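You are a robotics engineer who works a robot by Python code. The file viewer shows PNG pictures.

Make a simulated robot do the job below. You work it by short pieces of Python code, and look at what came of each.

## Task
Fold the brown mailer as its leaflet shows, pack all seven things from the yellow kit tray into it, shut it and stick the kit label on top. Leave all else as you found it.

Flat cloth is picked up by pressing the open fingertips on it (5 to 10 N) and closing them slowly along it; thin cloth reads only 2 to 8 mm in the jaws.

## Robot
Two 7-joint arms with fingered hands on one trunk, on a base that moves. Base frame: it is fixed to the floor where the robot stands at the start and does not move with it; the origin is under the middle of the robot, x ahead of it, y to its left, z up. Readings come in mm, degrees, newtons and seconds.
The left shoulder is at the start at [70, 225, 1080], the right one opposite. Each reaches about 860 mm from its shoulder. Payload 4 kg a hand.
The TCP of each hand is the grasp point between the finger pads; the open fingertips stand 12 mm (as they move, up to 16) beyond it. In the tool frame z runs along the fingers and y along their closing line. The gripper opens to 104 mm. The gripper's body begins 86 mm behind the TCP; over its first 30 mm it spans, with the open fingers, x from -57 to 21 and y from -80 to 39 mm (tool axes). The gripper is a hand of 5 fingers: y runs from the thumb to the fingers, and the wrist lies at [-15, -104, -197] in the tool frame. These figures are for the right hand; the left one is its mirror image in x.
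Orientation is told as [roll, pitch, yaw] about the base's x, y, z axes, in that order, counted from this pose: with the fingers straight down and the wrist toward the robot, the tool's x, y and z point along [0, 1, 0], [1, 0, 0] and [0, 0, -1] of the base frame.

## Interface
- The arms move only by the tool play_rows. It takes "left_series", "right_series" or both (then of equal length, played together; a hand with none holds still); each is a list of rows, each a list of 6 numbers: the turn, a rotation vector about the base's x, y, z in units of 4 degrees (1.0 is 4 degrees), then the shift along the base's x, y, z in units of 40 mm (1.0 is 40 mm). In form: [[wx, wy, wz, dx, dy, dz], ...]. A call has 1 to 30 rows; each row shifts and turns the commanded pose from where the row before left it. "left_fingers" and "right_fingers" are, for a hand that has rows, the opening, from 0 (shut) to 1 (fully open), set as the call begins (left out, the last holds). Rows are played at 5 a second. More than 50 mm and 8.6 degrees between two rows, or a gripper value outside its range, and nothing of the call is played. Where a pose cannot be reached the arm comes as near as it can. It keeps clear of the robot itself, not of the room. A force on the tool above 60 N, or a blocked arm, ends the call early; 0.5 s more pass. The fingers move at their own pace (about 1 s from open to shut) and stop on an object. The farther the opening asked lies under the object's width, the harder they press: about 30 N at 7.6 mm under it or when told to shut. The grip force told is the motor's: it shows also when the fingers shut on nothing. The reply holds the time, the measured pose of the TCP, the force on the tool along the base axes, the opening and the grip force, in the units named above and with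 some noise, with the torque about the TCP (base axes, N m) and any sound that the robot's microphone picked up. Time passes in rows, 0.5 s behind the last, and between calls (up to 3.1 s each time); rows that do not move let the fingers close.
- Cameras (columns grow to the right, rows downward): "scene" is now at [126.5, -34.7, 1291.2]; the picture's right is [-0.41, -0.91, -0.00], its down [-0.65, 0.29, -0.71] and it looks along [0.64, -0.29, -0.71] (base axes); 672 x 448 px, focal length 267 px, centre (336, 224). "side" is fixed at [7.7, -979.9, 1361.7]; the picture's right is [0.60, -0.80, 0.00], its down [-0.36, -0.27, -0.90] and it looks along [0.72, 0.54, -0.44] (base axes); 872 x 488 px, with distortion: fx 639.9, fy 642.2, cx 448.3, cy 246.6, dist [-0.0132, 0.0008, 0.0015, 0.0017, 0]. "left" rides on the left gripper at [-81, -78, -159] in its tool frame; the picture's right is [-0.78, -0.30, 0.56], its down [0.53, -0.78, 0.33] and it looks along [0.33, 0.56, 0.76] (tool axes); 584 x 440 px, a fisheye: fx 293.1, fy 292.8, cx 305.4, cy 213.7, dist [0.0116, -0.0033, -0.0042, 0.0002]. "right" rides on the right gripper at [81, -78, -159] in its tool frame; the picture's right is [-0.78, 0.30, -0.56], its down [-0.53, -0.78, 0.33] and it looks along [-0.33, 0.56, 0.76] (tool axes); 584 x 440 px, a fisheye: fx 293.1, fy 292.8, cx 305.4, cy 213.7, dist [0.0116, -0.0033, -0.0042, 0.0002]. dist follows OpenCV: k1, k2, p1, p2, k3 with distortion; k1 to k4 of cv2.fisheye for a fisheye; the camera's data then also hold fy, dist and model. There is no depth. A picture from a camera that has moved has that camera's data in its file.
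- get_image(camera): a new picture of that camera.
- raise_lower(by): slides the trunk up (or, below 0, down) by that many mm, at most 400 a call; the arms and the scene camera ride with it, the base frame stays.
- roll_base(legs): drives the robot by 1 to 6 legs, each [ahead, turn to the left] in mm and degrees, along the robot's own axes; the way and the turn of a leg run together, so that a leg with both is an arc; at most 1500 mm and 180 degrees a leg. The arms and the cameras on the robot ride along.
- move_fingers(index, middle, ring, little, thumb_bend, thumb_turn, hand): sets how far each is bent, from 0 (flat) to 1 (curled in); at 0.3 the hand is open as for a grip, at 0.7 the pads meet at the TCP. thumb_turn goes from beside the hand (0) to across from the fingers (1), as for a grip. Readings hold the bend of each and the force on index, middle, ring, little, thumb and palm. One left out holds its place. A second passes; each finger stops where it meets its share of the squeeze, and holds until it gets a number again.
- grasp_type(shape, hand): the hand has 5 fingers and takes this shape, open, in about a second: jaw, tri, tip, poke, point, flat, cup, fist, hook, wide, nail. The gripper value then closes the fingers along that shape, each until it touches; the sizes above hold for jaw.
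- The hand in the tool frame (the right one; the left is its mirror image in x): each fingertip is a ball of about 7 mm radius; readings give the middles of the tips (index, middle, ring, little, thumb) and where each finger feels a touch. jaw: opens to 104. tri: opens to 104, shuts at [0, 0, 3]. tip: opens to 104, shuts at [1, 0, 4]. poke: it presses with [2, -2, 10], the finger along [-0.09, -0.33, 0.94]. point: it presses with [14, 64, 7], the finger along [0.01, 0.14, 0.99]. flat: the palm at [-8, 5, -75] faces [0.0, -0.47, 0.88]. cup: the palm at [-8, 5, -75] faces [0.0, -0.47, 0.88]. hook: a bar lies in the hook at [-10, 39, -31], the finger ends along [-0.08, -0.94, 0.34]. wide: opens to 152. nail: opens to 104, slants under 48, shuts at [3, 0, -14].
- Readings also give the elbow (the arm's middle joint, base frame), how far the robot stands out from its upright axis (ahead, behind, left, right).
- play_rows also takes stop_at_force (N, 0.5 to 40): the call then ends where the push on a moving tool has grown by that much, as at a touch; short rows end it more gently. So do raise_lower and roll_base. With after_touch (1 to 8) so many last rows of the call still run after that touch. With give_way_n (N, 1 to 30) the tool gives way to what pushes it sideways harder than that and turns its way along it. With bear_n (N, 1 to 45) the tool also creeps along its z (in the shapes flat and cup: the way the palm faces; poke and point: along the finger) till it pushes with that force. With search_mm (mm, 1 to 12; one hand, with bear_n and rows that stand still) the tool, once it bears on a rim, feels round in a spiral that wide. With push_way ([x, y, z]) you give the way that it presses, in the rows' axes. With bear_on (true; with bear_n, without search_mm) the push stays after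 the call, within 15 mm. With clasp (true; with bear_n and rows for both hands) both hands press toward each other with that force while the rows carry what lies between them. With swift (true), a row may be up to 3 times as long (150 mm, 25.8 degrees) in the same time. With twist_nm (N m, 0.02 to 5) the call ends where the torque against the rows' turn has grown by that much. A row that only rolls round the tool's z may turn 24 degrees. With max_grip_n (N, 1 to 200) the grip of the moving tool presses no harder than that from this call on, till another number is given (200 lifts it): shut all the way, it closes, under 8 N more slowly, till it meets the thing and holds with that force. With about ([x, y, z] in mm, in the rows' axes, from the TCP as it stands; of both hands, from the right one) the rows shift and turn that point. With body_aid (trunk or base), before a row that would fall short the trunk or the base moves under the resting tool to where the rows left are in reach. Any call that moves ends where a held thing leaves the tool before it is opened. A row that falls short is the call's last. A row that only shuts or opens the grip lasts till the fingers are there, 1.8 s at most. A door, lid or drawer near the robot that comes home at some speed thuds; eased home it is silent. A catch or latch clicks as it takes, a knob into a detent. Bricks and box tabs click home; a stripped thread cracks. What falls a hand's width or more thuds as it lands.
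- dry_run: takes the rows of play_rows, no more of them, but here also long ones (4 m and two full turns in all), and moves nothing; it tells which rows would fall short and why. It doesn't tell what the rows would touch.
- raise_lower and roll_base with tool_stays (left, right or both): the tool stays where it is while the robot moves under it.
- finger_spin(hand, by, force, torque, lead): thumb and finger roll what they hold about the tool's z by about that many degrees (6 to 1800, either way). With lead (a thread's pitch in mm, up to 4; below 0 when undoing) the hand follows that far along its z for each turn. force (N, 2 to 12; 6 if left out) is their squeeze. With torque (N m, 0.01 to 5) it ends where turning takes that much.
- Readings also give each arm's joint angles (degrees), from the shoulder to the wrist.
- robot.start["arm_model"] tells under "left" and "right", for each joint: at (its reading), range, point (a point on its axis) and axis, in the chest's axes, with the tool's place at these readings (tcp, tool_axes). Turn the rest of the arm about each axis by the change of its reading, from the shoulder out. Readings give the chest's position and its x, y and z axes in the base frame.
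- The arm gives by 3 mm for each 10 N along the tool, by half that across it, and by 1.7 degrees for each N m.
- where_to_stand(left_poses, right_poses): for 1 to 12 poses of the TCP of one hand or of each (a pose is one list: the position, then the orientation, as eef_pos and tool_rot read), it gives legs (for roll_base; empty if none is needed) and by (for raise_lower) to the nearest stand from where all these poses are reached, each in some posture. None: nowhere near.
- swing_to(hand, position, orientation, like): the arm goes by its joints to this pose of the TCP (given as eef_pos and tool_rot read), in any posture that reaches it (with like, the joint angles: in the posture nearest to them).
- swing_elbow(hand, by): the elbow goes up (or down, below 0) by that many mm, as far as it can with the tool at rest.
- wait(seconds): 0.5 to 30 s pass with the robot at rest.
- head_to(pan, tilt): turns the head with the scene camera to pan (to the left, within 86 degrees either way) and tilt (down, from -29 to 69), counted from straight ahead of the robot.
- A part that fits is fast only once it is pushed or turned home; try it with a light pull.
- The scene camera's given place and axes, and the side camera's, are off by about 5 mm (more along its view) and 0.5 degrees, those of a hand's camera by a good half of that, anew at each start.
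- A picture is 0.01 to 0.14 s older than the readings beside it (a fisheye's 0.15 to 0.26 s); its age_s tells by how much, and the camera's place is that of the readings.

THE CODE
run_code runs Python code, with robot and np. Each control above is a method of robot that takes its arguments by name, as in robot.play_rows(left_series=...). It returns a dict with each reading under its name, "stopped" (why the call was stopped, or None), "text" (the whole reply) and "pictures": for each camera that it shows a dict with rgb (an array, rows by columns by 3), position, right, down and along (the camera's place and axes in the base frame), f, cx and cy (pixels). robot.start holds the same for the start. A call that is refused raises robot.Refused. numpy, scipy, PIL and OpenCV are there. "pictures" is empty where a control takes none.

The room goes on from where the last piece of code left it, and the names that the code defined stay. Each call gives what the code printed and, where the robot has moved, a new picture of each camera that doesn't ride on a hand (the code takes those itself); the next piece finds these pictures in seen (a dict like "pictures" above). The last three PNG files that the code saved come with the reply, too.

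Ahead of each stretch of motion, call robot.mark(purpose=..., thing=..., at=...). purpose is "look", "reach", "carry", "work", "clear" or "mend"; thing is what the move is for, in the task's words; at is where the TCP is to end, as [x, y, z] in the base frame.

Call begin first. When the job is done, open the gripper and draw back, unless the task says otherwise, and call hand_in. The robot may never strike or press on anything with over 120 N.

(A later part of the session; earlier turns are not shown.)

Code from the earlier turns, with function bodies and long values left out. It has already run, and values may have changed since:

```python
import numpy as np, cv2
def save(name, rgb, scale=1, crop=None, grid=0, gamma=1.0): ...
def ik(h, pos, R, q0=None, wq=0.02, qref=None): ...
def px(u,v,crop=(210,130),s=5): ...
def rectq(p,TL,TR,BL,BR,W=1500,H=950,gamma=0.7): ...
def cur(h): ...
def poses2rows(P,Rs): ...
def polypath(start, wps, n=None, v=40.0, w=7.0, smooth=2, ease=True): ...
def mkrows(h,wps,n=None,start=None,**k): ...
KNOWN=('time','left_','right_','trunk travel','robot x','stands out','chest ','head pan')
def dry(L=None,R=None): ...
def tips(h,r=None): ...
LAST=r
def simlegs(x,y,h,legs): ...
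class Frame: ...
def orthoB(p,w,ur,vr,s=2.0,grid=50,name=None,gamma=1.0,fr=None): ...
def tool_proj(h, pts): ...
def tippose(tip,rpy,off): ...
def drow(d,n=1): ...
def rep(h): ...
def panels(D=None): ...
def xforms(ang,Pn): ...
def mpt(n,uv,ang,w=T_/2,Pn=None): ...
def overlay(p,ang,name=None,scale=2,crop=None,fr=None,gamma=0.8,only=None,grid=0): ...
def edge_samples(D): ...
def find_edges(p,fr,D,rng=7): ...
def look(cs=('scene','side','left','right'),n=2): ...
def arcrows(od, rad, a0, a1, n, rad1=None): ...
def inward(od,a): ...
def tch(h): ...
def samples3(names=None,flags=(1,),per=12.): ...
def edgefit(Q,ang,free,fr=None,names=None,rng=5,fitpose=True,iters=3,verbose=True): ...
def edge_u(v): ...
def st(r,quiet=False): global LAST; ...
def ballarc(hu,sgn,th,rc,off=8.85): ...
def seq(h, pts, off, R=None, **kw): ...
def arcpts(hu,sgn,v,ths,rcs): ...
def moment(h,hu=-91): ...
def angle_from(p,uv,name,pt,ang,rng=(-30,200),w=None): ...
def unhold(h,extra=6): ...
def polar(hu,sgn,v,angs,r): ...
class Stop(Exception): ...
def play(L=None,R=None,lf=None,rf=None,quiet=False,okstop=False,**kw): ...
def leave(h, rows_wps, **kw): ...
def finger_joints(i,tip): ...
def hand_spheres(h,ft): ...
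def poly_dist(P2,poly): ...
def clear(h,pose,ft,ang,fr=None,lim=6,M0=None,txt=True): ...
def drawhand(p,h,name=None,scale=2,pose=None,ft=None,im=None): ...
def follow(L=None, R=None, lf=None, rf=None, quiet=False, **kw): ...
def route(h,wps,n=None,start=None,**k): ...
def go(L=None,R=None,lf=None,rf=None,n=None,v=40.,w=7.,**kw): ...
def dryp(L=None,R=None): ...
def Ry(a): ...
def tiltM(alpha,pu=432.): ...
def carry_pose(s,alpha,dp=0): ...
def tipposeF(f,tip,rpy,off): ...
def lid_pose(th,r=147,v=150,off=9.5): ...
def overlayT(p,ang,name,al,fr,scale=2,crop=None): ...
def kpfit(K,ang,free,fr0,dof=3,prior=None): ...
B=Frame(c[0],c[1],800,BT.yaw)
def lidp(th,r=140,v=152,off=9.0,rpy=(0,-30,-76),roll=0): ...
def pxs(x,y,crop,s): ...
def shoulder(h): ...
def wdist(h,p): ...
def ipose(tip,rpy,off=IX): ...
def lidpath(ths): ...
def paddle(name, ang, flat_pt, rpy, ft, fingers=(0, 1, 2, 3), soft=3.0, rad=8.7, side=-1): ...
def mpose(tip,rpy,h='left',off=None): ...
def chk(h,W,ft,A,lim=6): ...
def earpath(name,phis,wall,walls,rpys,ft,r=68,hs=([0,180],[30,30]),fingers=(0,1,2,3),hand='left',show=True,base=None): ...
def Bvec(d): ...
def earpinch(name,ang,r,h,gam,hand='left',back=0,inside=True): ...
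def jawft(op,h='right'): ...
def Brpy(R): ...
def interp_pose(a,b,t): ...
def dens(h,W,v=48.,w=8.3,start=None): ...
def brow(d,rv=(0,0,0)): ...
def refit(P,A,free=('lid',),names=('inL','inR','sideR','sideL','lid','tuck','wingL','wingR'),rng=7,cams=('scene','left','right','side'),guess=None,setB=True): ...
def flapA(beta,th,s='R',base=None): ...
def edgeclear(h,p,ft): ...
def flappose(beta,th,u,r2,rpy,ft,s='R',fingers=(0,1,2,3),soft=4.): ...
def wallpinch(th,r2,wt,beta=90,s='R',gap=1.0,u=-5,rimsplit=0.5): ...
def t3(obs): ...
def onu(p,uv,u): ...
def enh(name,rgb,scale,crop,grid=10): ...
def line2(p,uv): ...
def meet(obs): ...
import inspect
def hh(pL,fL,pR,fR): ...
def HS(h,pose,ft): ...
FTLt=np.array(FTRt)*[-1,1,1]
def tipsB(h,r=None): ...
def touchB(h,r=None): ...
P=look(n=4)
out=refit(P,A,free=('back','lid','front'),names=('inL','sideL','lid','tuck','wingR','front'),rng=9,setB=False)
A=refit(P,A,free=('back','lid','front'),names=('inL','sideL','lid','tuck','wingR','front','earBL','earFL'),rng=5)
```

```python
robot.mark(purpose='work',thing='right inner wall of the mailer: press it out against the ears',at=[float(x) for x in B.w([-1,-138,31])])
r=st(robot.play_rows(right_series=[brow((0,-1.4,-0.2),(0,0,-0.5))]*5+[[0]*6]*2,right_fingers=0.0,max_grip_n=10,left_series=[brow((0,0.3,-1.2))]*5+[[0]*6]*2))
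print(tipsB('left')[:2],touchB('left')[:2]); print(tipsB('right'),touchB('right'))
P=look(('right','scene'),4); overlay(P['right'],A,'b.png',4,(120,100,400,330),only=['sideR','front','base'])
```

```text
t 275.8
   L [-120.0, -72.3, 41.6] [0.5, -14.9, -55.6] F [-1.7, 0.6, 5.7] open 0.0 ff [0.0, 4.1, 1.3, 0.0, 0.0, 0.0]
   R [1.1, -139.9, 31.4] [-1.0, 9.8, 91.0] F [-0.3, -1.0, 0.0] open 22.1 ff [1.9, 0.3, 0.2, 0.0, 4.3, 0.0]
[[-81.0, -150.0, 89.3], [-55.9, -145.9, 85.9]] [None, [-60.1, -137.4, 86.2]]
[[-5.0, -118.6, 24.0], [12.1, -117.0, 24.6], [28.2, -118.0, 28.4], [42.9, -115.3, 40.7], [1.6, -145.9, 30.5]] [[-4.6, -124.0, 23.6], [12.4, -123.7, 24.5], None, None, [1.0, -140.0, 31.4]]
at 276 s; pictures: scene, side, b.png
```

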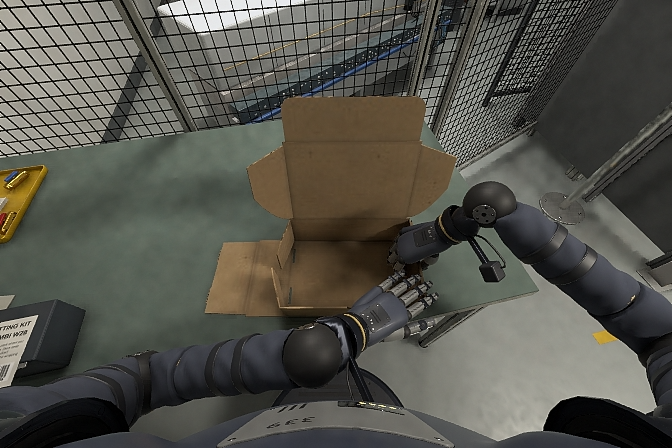

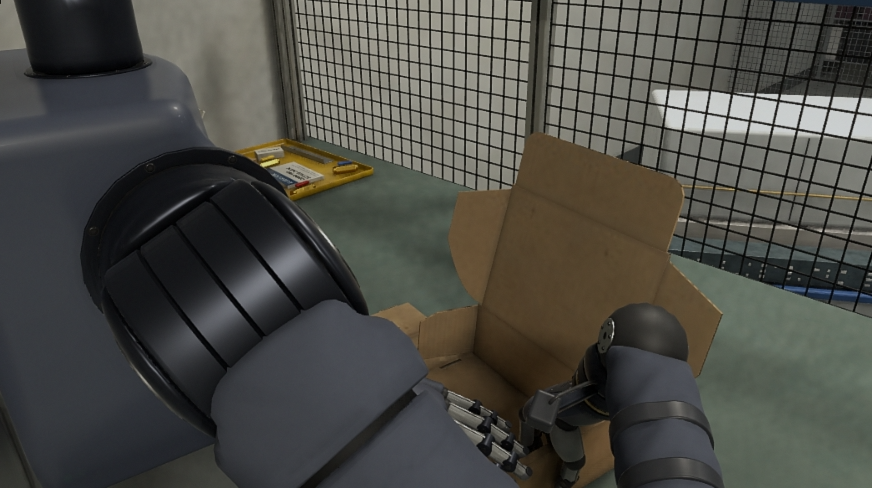

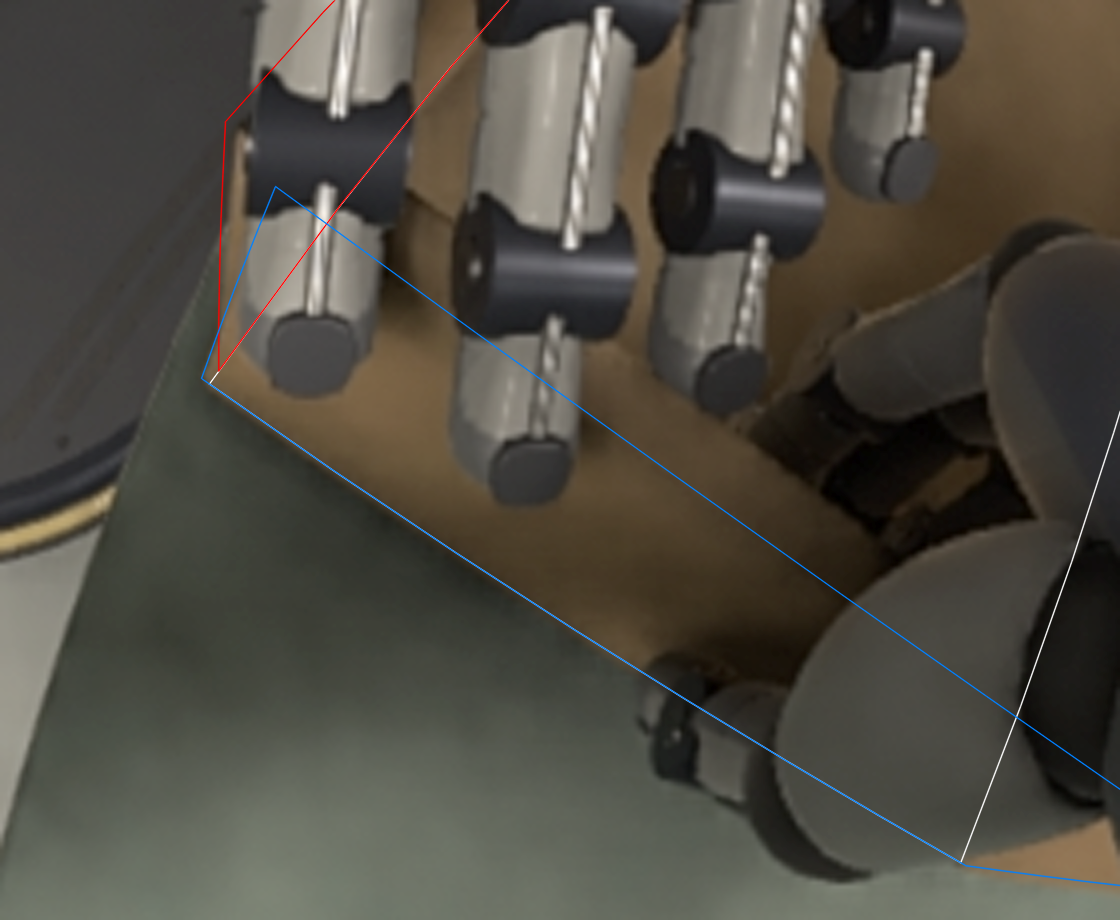

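```python
r=st(robot.play_rows(right_series=[brow((0,0.3,0))]*3+[[0]*6]*2,right_fingers=0.0,max_grip_n=25,left_series=[brow((0,1.2,-1.6))]*3+[[0]*6]*2))
print(tipsB('left')[:2],touchB('left')[:2]); print(tipsB('right'),touchB('right'))
P=look(('right','scene'),4); overlay(P['right'],A,'b.png',4,(120,100,400,330),only=['sideR','front','base'])
```

```text
t 277.4
   L [-119.6, -69.8, 39.8] [0.6, -15.1, -55.5] F [0.9, -1.7, 7.2] open 96.1 ff [0.3, 5.5, 4.1, 0.0, 0.1, 0.0]
   R [0.4, -137.9, 31.5] [-1.1, 9.7, 91.2] F [0.1, -1.1, 0.3] open 17.4 ff [8.4, 3.9, 3.4, 0.0, 17.2, 0.1]
[[-80.9, -148.0, 89.3], [-56.8, -144.1, 86.3]] [None, [-59.2, -136.2, 87.9]]
[[-4.1, -120.5, 25.6], [11.4, -119.2, 26.2], [28.2, -117.6, 28.5], [42.1, -116.5, 40.6], [0.7, -139.9, 31.8]] [[-4.8, -126.2, 26.2], [10.7, -124.2, 26.8], [28.4, -123.4, 28.3], None, [0.5, -135.1, 31.8]]
at 277 s; pictures: scene, side, b.png
```

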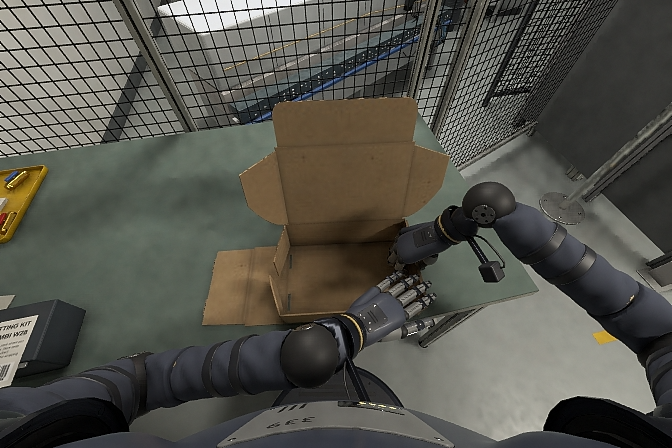

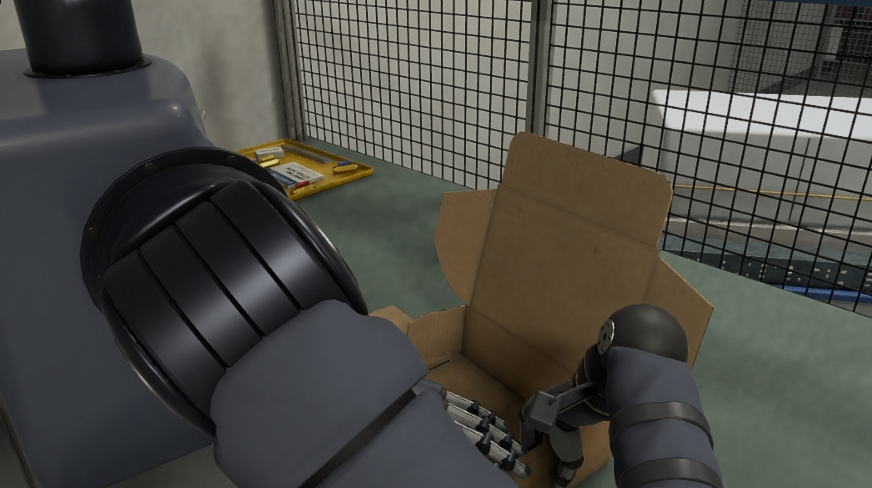

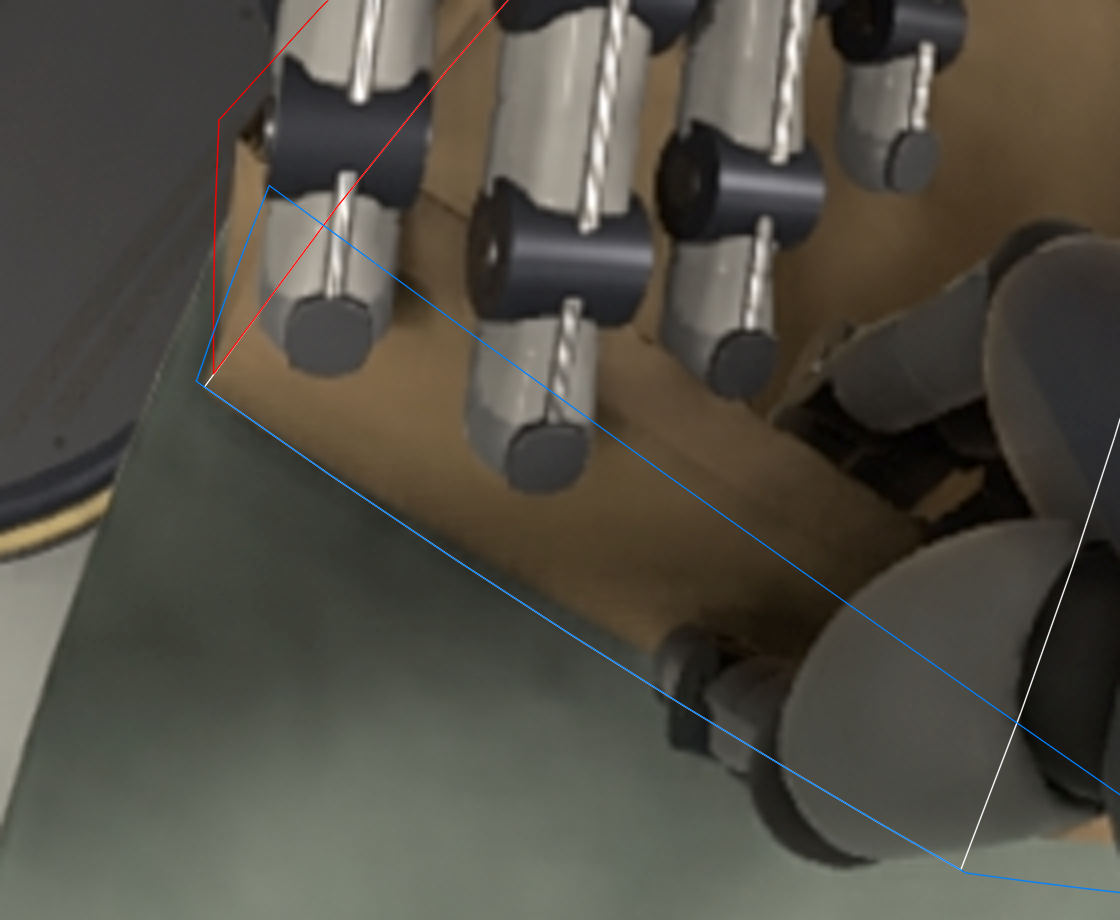

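```python
P=look(n=4)
A=refit(P,A,free=('back','lid','front'),names=('inL','sideL','lid','tuck','wingR','front','earBL','earFL'),rng=9,guess=Frame(518,-632,800,-14) if False else None,setB=False)
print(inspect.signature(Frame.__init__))
overlay(P['scene'],A,'a.png',4,(190,80,480,340))
```

```text
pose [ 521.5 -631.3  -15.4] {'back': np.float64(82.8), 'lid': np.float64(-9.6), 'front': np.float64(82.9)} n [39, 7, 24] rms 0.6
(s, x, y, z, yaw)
at 277 s; pictures: a.png
```

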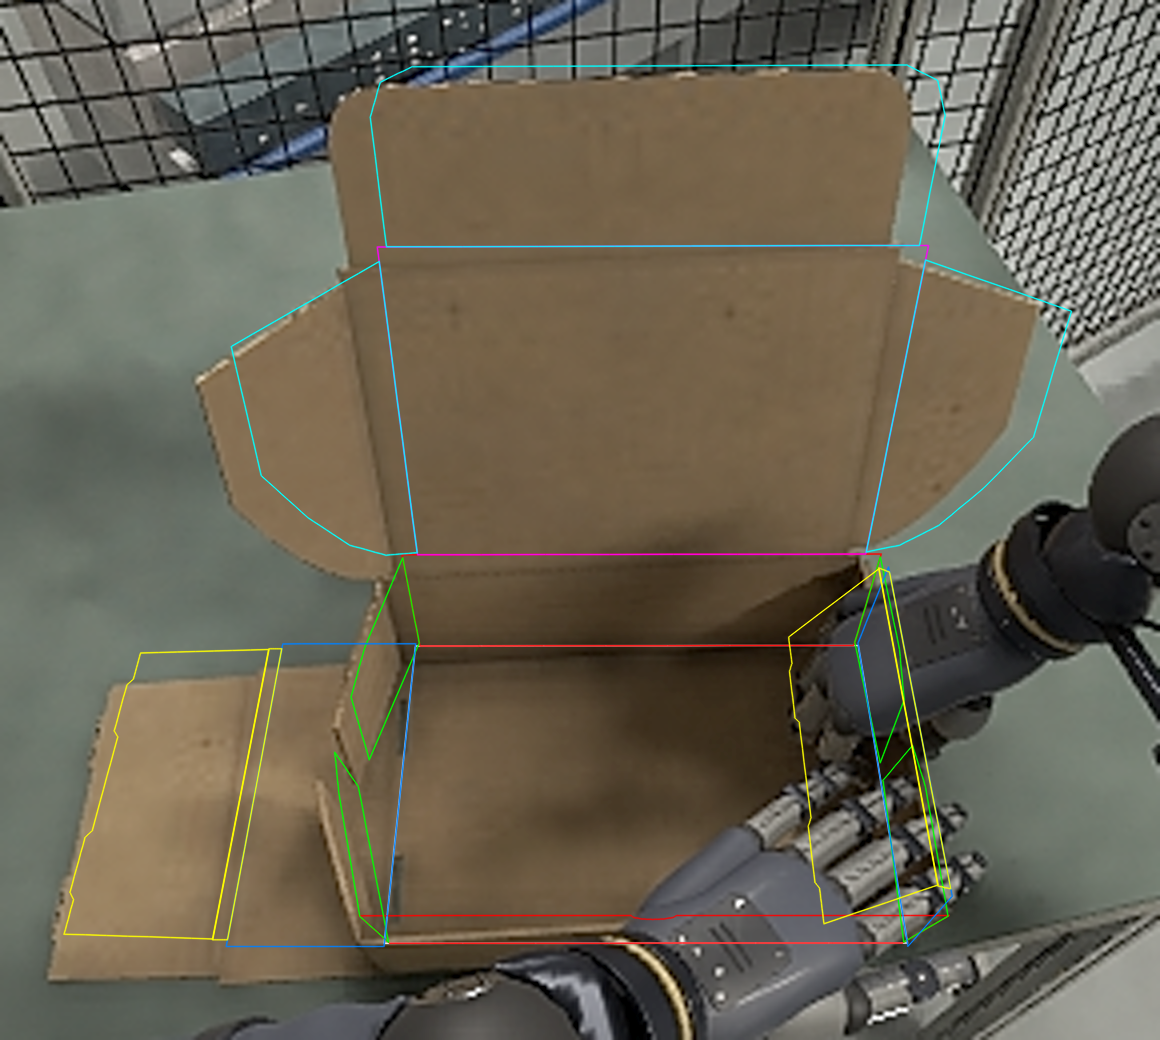

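```python
B.set(521.5,-631.3,800,-15.4)
A=refit(P,A,free=('back','lid','front'),names=('inL','sideL','lid','tuck','wingR','front','earBL','earFL'),rng=5)
st(LAST); print(tipsB('left'),touchB('left')); print(tipsB('right'),touchB('right'))
A2=dict(A); A2.update(sideR=84,rimR=90,inR=90)
overlay(P['right'],A2,'b.png',4,(120,100,400,330),only=['sideR','rimR','front','base'])
overlay(P['scene'],A2,'a.png',8,(370,200,460,325),only=['sideR','front','base','back'])
overlay(P['side'],A2,'c.png',6,(490,380,660,488),only=['sideR','rimR','base','back'])
```

```text
pose [ 522.1 -631.8  -15.3] {'back': np.float64(82.7), 'lid': np.float64(-8.9), 'front': np.float64(82.5)} n [39, 7, 25] rms 0.61
t 277.4
   L [-117.3, -68.7, 39.8] [0.6, -15.1, -58.8] F [0.8, -1.8, 7.2] open 96.1 ff [0.3, 5.5, 4.1, 0.0, 0.1, 0.0]
   R [-1.5, -143.6, 31.5] [-1.1, 9.7, 87.9] F [0.0, -1.1, 0.3] open 17.4 ff [8.4, 3.9, 3.4, 0.0, 17.2, 0.1]
[[-83.2, -149.0, 89.3], [-58.9, -146.5, 86.3], [-43.7, -126.9, 89.5], [-37.4, -94.9, 96.1], [-129.5, -125.8, 99.3]] [None, [-60.9, -138.5, 87.9], [-43.9, -133.4, 89.3], None, None]
[[-5.0, -126.0, 25.6], [10.6, -125.6, 26.2], [27.5, -125.0, 28.5], [41.4, -124.6, 40.6], [-1.3, -145.7, 31.8]] [[-6.0, -131.6, 26.2], [9.6, -130.6, 26.8], [27.3, -130.8, 28.3], None, [-1.2, -140.8, 31.8]]
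at 277 s; pictures: b.png, a.png, c.png
```

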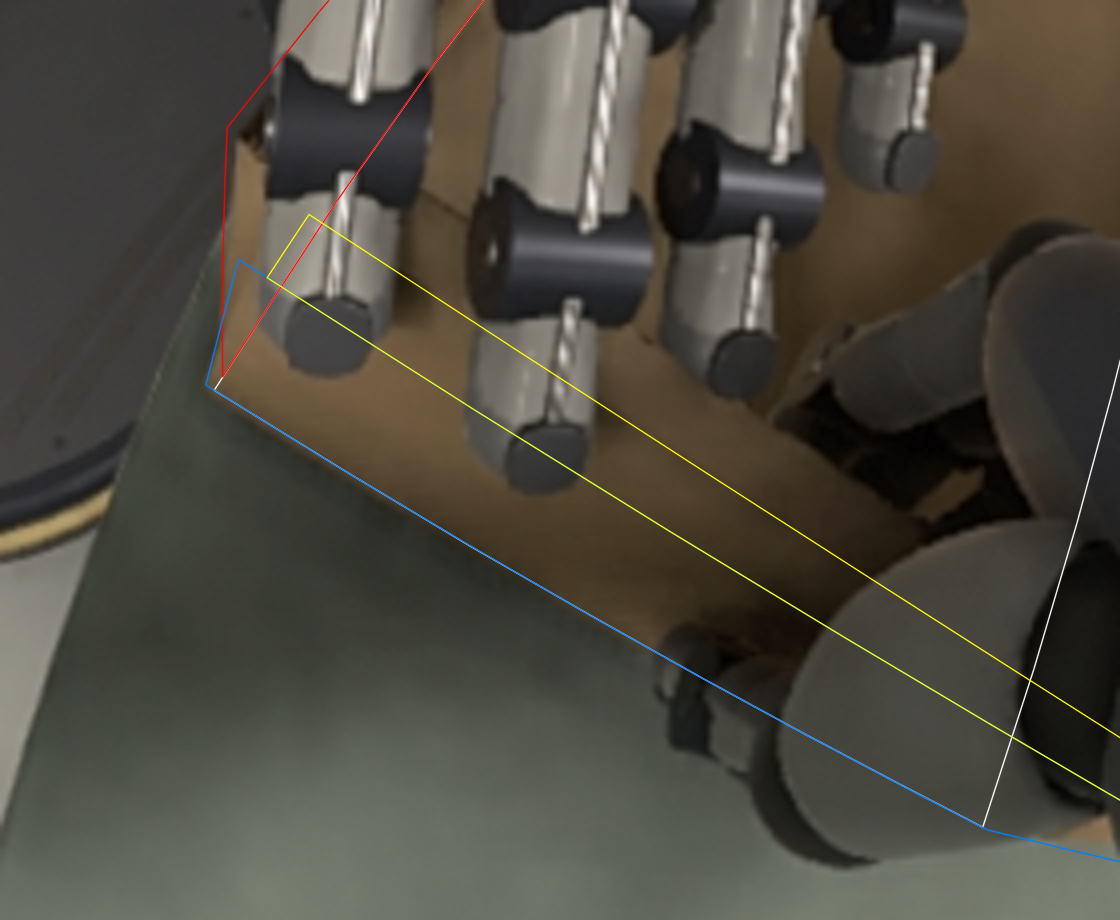

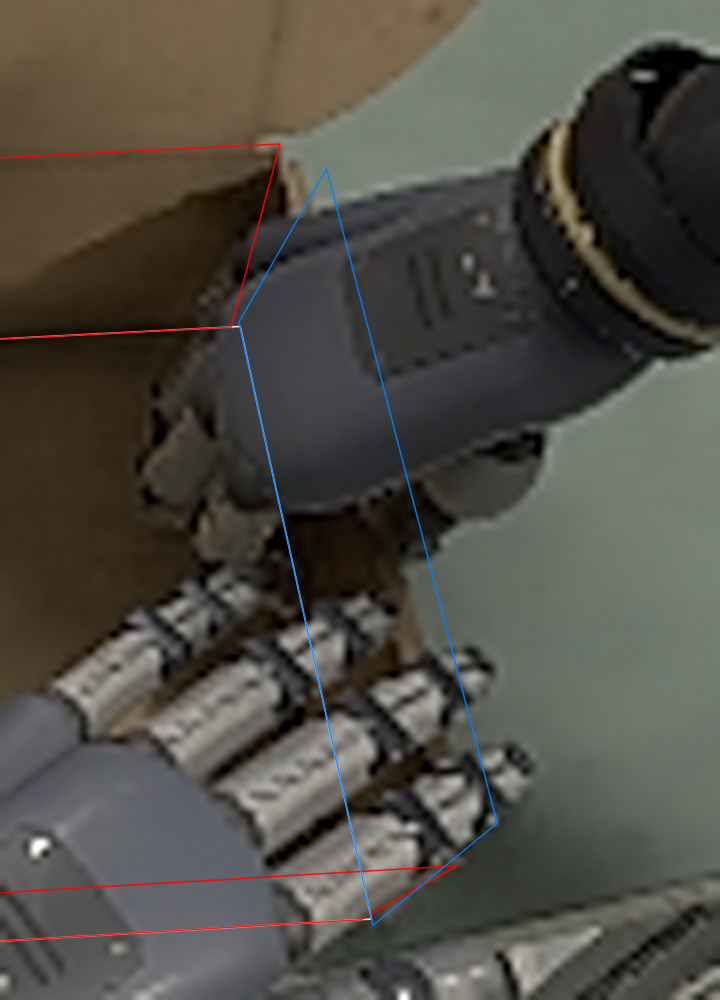

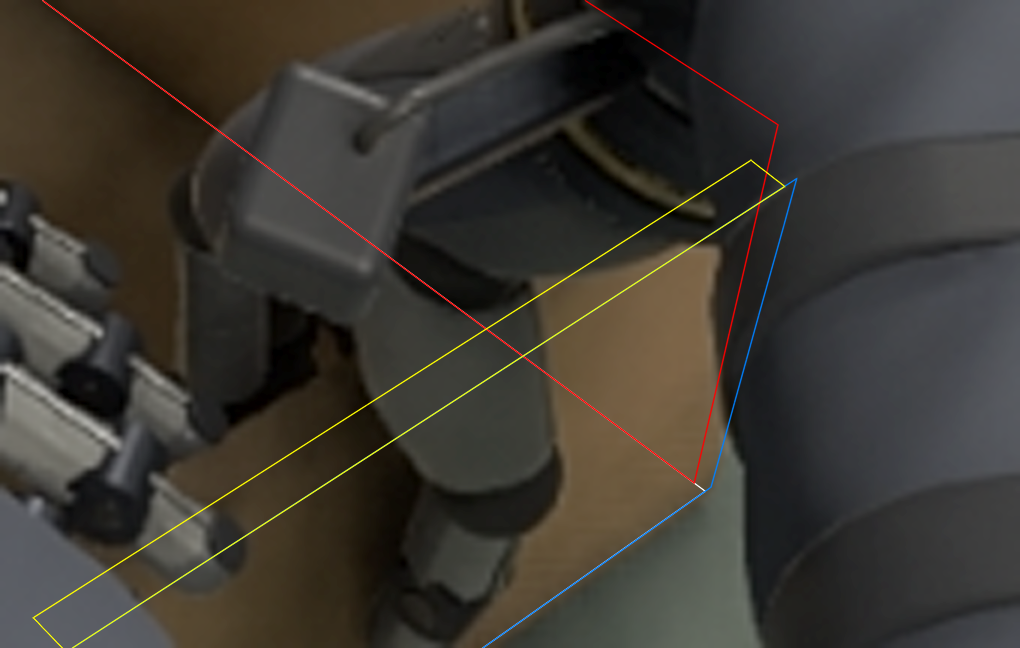

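```python
robot.mark(purpose='work',thing='right inner wall of the mailer: press its top down till the tabs click',at=[float(x) for x in B.w([-117,-66,28])])
r=st(robot.play_rows(right_series=[brow((0,0,-0.3),(-1.0,0,0))]*5+[[0]*6]*2,right_fingers=0.0,max_grip_n=14,left_series=[brow((0,0.6,-2.6))]*5+[[0]*6]*2))
print(tipsB('left')[:3],touchB('left')[:3]); print(tipsB('right'),touchB('right'))
P=look(('right',),4); save('right.png',P['right']['rgb'],4,crop=(120,100,400,330),gamma=0.75)
```

```text
t 279.2
   L [-116.6, -68.6, 32.5] [0.8, -17.2, -58.8] F [2.8, -5.3, 18.9] open 0.0 ff [4.4, 12.4, 5.8, 0.1, 0.0, 0.0]
   R [-0.6, -142.9, 31.9] [-1.4, 14.5, 87.5] F [-0.2, 0.5, 4.8] open 14.4 ff [4.8, 2.2, 1.6, 0.0, 8.8, 0.0]
[[-82.3, -148.8, 86.2], [-57.1, -146.4, 86.8], [-43.0, -124.9, 85.9]] [[-87.2, -139.0, 86.5], [-62.3, -136.5, 86.3], [-42.8, -133.8, 87.3]]
[[-6.2, -127.3, 24.2], [11.7, -125.5, 25.2], [28.4, -126.3, 28.9], [41.8, -124.4, 40.4], [0.1, -146.3, 31.7]] [[-5.0, -131.3, 25.5], [11.5, -131.4, 25.3], [27.7, -131.9, 28.6], None, [-0.5, -141.0, 30.8]]
at 279 s; pictures: scene, side, right.png
```

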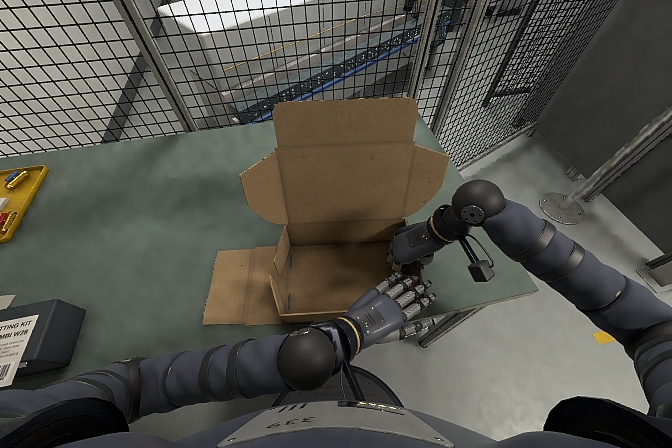

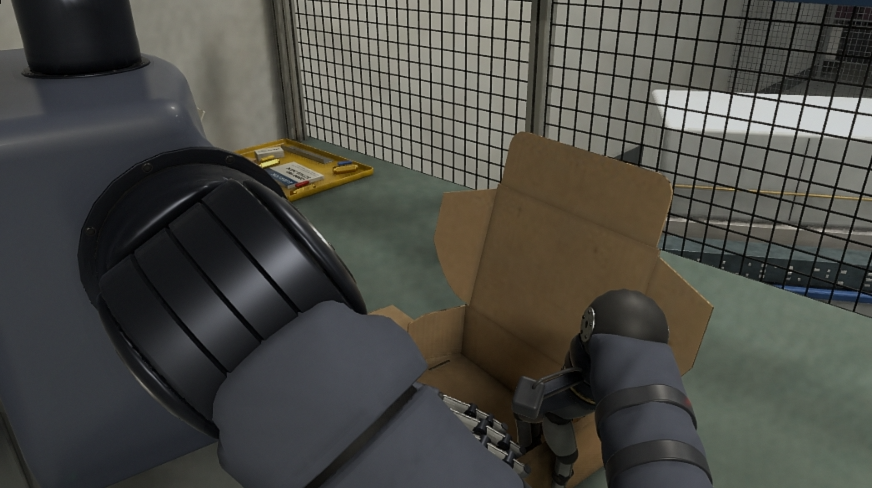

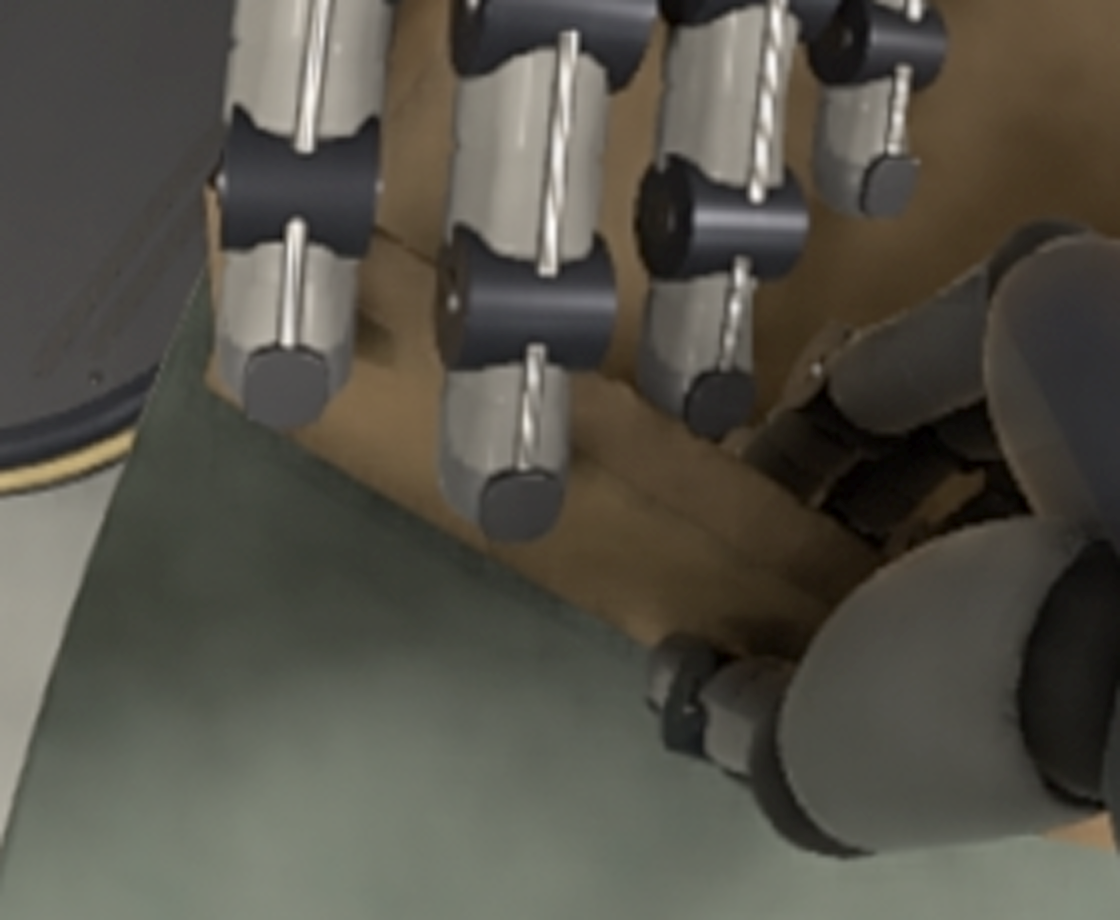

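```python
print(KNOWN); print(LAST['text']); print([k for k in LAST.keys()])
P=look(('right','side'),8)
A2=dict(A); A2.update(sideR=90,rimR=90,inR=90)
overlay(P['right'],A2,'b.png',6,(200,160,380,290),only=['sideR','rimR'])
overlay(P['side'],A2,'c.png',6,(490,380,660,488),only=['sideR','rimR'])
```

```text
('time', 'left_', 'right_', 'trunk travel', 'robot x', 'stands out', 'chest ', 'head pan')
time: 279.2
left_eef_pos: [391.5, -667.2, 832.5]
left_tool_rot: [0.8, -17.2, -74.1]
left_contact_force: [1.3, -5.9, 18.9]
left_mean force: [-0.16, -3.92, 17.17]
left_torque: [-1.23, -0.61, -0.03]
left_opening: 0.0
left_grasp_force: 0.0
left_shape: flat
left_bend: [0.0, 0.0, 0.0, 0.0, 0.7, 0.0]
left_finger forces: [4.4, 12.4, 5.8, 0.1, 0.0, 0.0]
left_fingertips: [[-11.8, 98.4, -25.9], [11.0, 109.1, -22.9], [34.2, 98.2, -25.0], [55.2, 76.3, -37.1], [-39.5, 56.6, -46.8]]
left_touch: [[-10.9, 88.1, -29.4], [11.7, 98.3, -25.7], [29.8, 106.0, -24.1], -, -]
left_joint angles: [14.2, 21.6, -76.8, 132.5, -6.3, -65.7, 29.8]
left_elbow: [424.1, -227.0, 883.5]
right_eef_pos: [483.9, -769.5, 831.9]
right_tool_rot: [-1.4, 14.5, 72.2]
right_contact_force: [-0.1, 0.5, 4.8]
right_mean force: [-0.61, -0.36, 5.1]
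right_torque: [0.08, 0.02, 0.07]
right_opening: 14.4
right_grasp_force: 13.5
right_shape: jaw
right_bend: [0.63, 0.62, 0.62, 0.63, 0.73, 1.0]
right_finger forces: [4.8, 2.2, 1.6, 0.0, 8.8, 0.0]
right_fingertips: [[6.4, 16.8, 3.5], [-11.4, 19.1, 2.3], [-28.2, 18.0, -0.9], [-41.8, 17.6, -12.3], [-0.8, -3.2, 1.1]]
right_touch: [[5.0, 12.6, 3.2], [-11.5, 13.3, 3.7], [-27.7, 12.7, 0.8], -, [0.0, 2.1, 0.6]]
right_joint angles: [27.7, 45.7, -42.3, 121.2, 66.5, -85.7, -37.2]
right_elbow: [218.2, -980.6, 981.2]
left joints allow a turn about the tool's z of: [210.0, 0.0]
right joints allow a turn about the tool's z of: [130.0, -180.0]
trunk travel left (down, up): [-684.0, 256.0]
robot x, y, heading: [176.5, -491.5, -18.2]
stands out: [442.0, 270.0, 398.0, 530.0]
chest position: [176.2, -489.4, 1190.2]
chest axes: [[0.9486, -0.3164, 0.0012], [0.3164, 0.9486, 0.0], [-0.0012, 0.0004, 1.0]]
head pan, tilt: [0.1, 55.9]
['stopped', 'text', 'time', 'left_eef_pos', 'left_tool_rot', 'left_contact_force', 'left_mean force', 'left_torque', 'left_opening', 'left_grasp_force', 'left_shape', 'left_bend', 'left_finger forces', 'left_fingertips', 'left_touch', 'left_joint angles', 'left_elbow', 'right_eef_pos', 'right_tool_rot', 'right_contact_force', 'right_mean force', 'right_torque', 'right_opening', 'right_grasp_force', 'right_shape', 'right_bend', 'right_finger forces', 'right_fingertips', 'right_touch', 'right_joint angles', 'right_elbow', "left joints allow a turn about the tool's z of", "right joints allow a turn about the tool's z of", 'trunk travel left (down, up)', 'robot x, y, heading', 'stands out', 'chest position', 'chest axes', 'head pan, tilt', 'pictures']
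at 279 s; pictures: b.png, c.png
```

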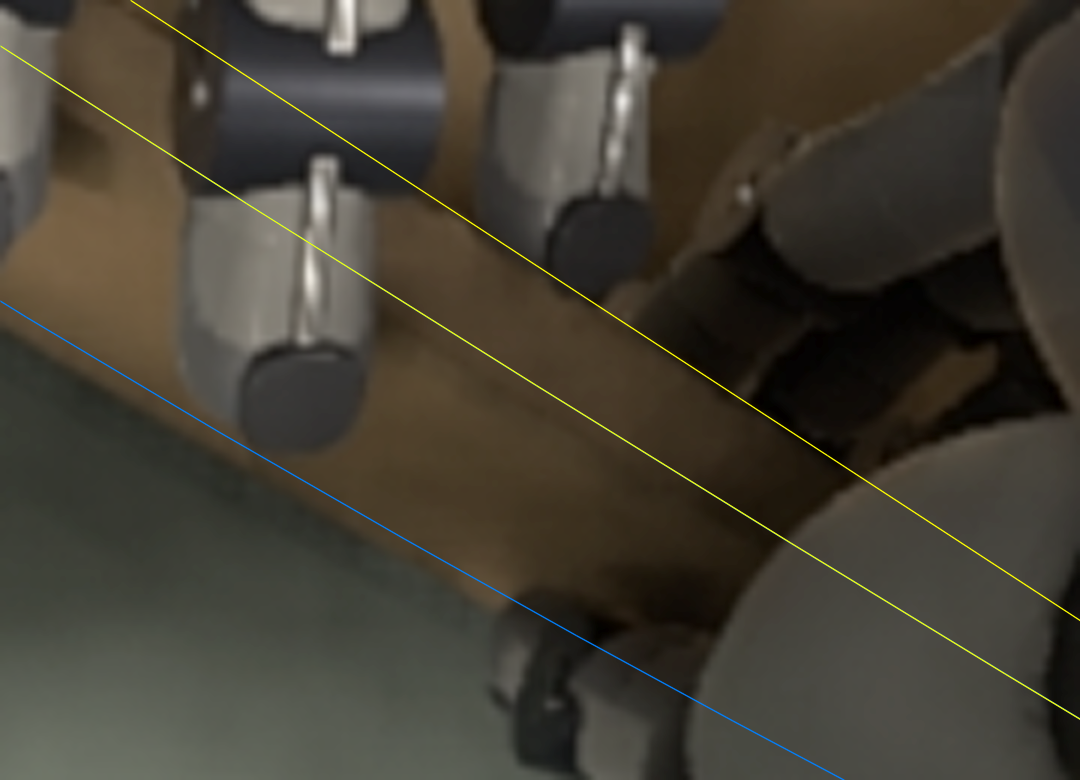

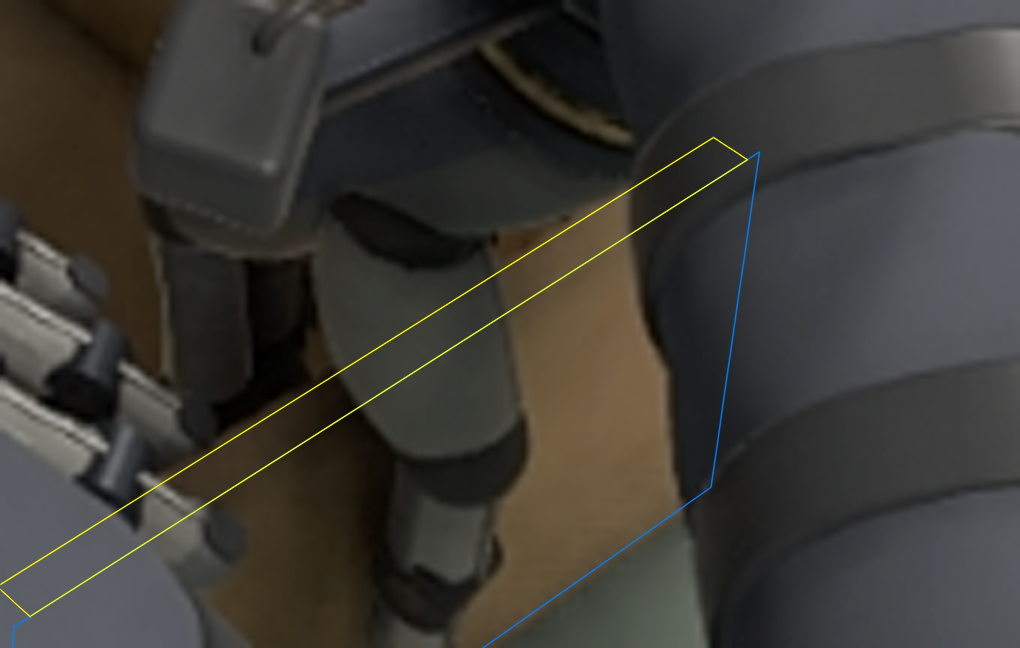

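```python
r=st(robot.play_rows(right_series=[brow((0,1.0,0))]*4+[[0]*6]*2,right_fingers=0.0,max_grip_n=32,left_series=[brow((0,0.8,-2.2))]*4+[[0]*6]*2))
print(tipsB('left')[:3],touchB('left')[:3]); print(tipsB('right'),touchB('right'))
P=look(('right',),4); overlay(P['right'],A2,'b.png',6,(200,160,380,290),only=['sideR','rimR'])
```

```text
t 280.9
   L [-116.7, -68.2, 31.0] [1.1, -18.6, -59.1] F [1.5, -8.9, 27.0] open 96.1 ff [7.7, 18.3, 9.4, 0.1, 0.0, 0.0]
   R [-0.7, -141.9, 31.8] [-1.2, 14.8, 87.7] F [2.1, -2.9, 4.5] open 12.5 ff [11.2, 6.1, 2.8, 0.0, 23.7, 0.1]
[[-84.4, -146.2, 86.3], [-59.2, -144.2, 86.3], [-45.2, -124.3, 85.9]] [[-88.8, -137.3, 87.4], [-63.3, -136.3, 87.5], [-43.9, -132.5, 88.5]]
[[-7.0, -127.0, 24.5], [9.5, -126.7, 24.9], [26.2, -126.2, 28.7], [41.6, -123.7, 39.9], [-2.3, -144.9, 31.1]] [[-7.2, -131.1, 24.6], [11.1, -131.0, 25.3], [27.5, -130.9, 29.9], None, [-1.3, -140.5, 31.0]]
at 281 s; pictures: scene, side, b.png
```

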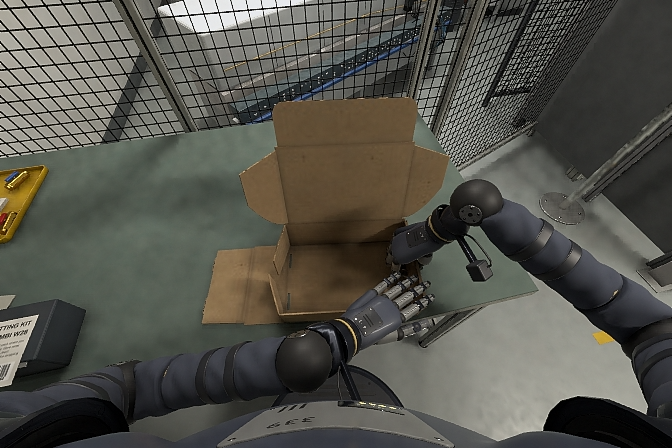

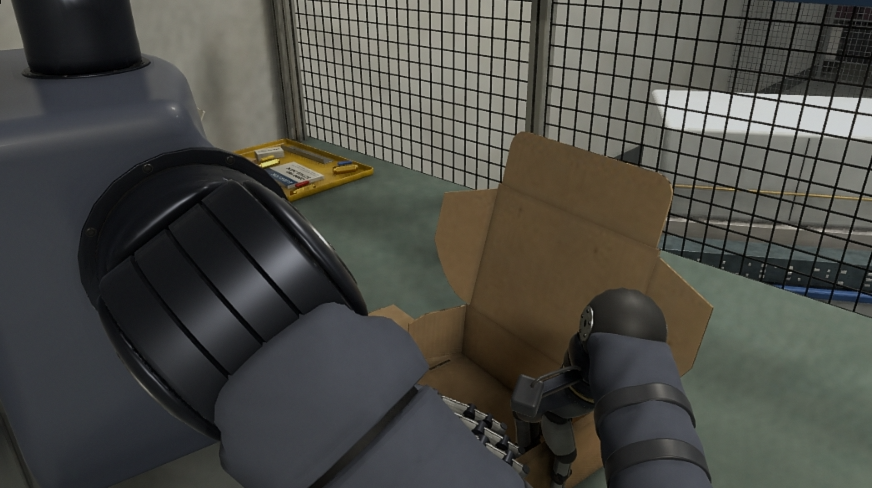

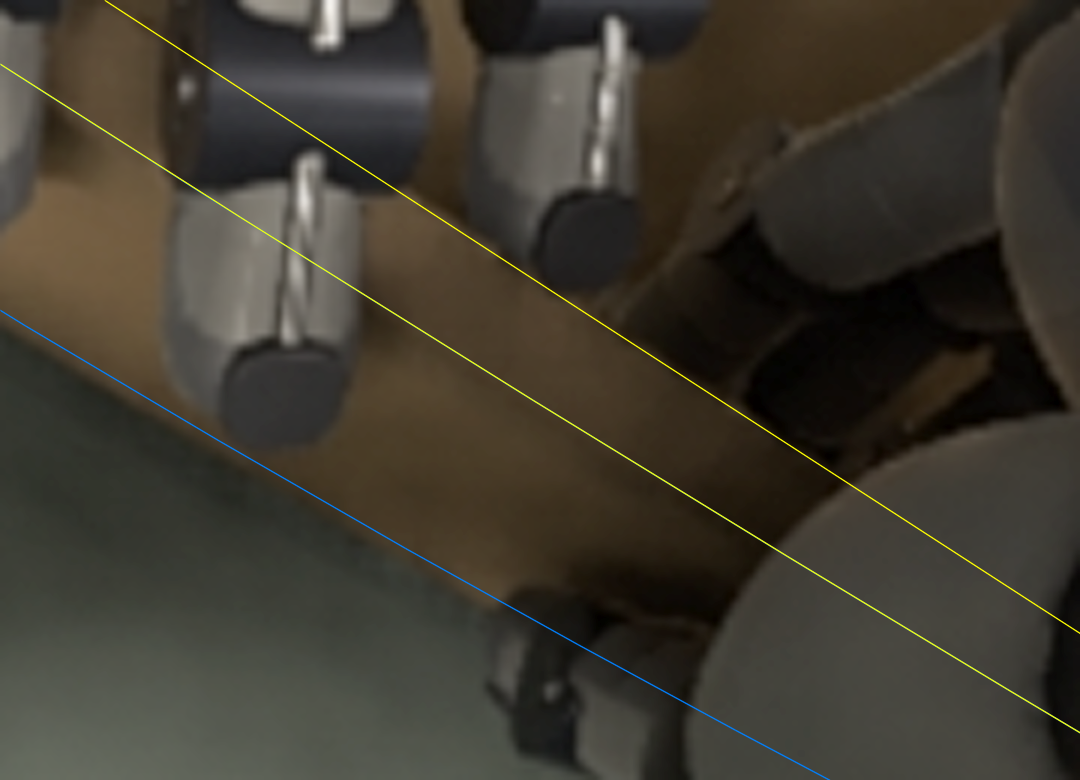

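```python
r=st(robot.play_rows(left_series=[brow((0,-1,10)),brow((0,0,10)),brow((0,4,3)),brow((0,3,0))]))
print(tipsB('left')[:3],touchB('left')[:3]); print(tipsB('right'),touchB('right'))
P=look(('right','scene'),4); overlay(P['right'],A2,'b.png',4,(120,100,400,330),only=['sideR','rimR','front'])
```

```text
t 282.2
   L [-116.7, -58.3, 43.1] [0.8, -15.9, -59.3] F [0.7, -6.3, 10.8] open 96.1 ff [0.3, 13.2, 3.0, 0.0, 0.0, 0.1]
   R [-2.9, -139.7, 32.2] [-1.0, 14.5, 87.7] F [-1.8, 2.2, 3.7] open 12.4 ff [14.9, 6.2, 2.2, 0.0, 21.4, 0.1]
[[-84.3, -135.1, 86.8], [-60.5, -134.0, 84.5], [-46.2, -114.7, 88.5]] [[-87.2, -124.2, 86.4], [-63.7, -126.7, 87.1], [-45.9, -123.0, 88.3]]
[[-7.1, -122.8, 25.2], [8.8, -124.5, 24.9], [25.2, -125.8, 31.1], [39.9, -123.6, 41.6], [-4.7, -142.1, 31.7]] [[-7.8, -126.6, 25.3], [7.9, -129.2, 24.7], [24.2, -130.5, 30.6], None, [-3.4, -136.1, 31.3]]
at 282 s; pictures: scene, side, b.png
```

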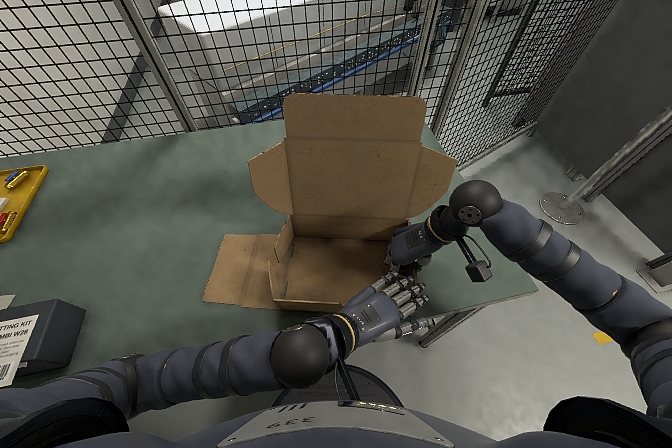

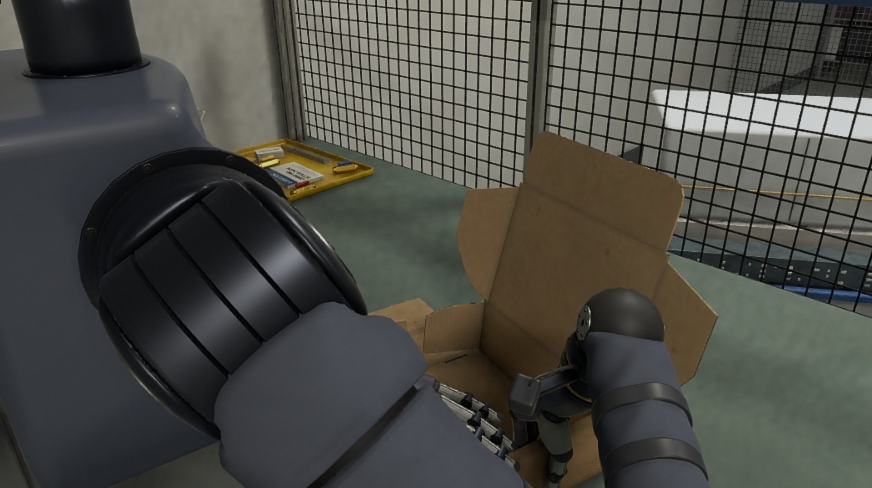

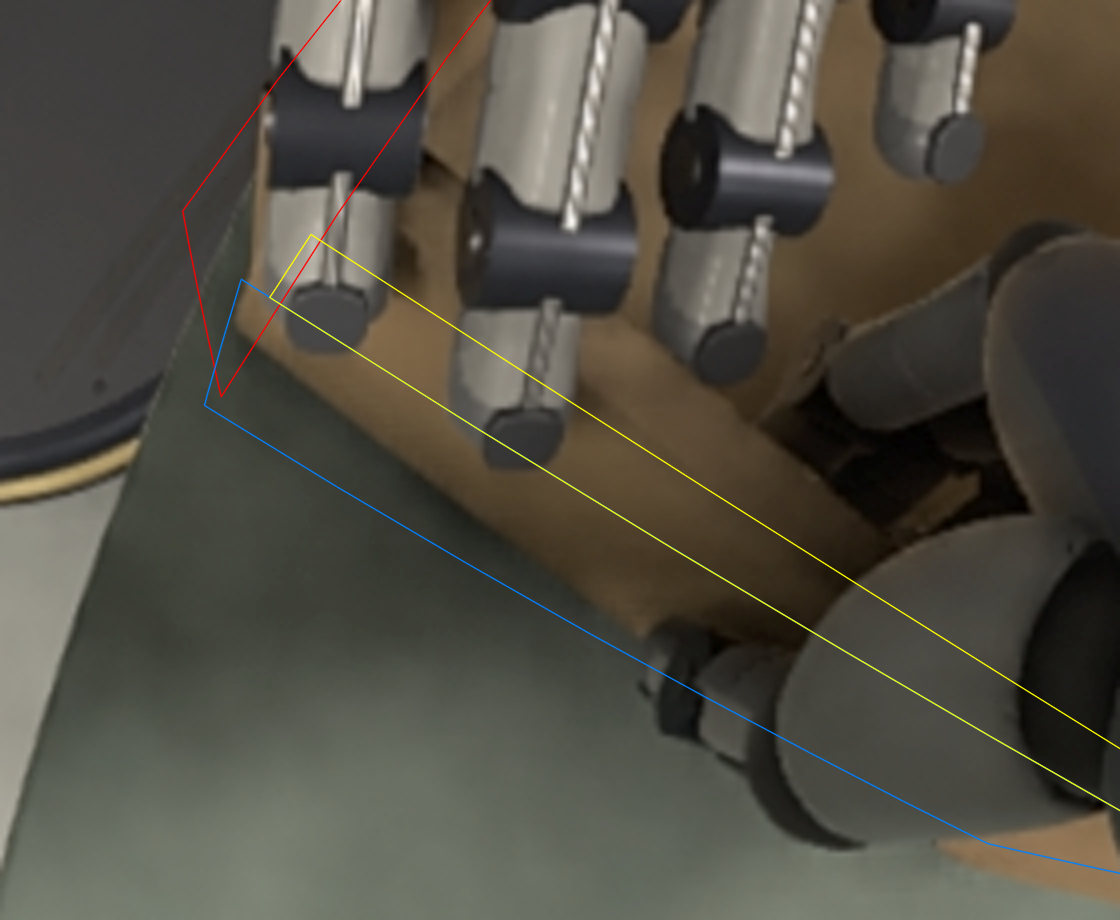

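```python
robot.mark(purpose='mend',thing='right inner wall of the mailer: change to a stiff finger for its top',at=[float(x) for x in B.w([-120,-80,115])])
p0=cur('left'); up=(p0[0]+[0,0,22],B.rot([0.5,-14,-59]))
tgt=B.pose([-118,-85,112],[0,-19,-52])
W=dens('left',route('left',[up,tgt]))
print(dryp(L=W)); print([ (wdist('left',p),hh(p,FTLt,cur('right'),np.array(LAST['right_fingertips']))) for p in W])
```

```text
left hand would fall short: row 2 (row 2: the arm would meet the robot's body; short by 36.0 mm and 6.0 degrees; the last pose is in reach with the trunk moved by 100.0 mm; with body_aid the robot looks for a place from which the rows are in reach)
[(np.float64(267.0), (11.9, np.str_('ring'), np.str_('palm'))), (np.float64(262.0), (9.8, np.str_('ring'), np.str_('palm')))]
at 282 s; pictures: scene, side
```

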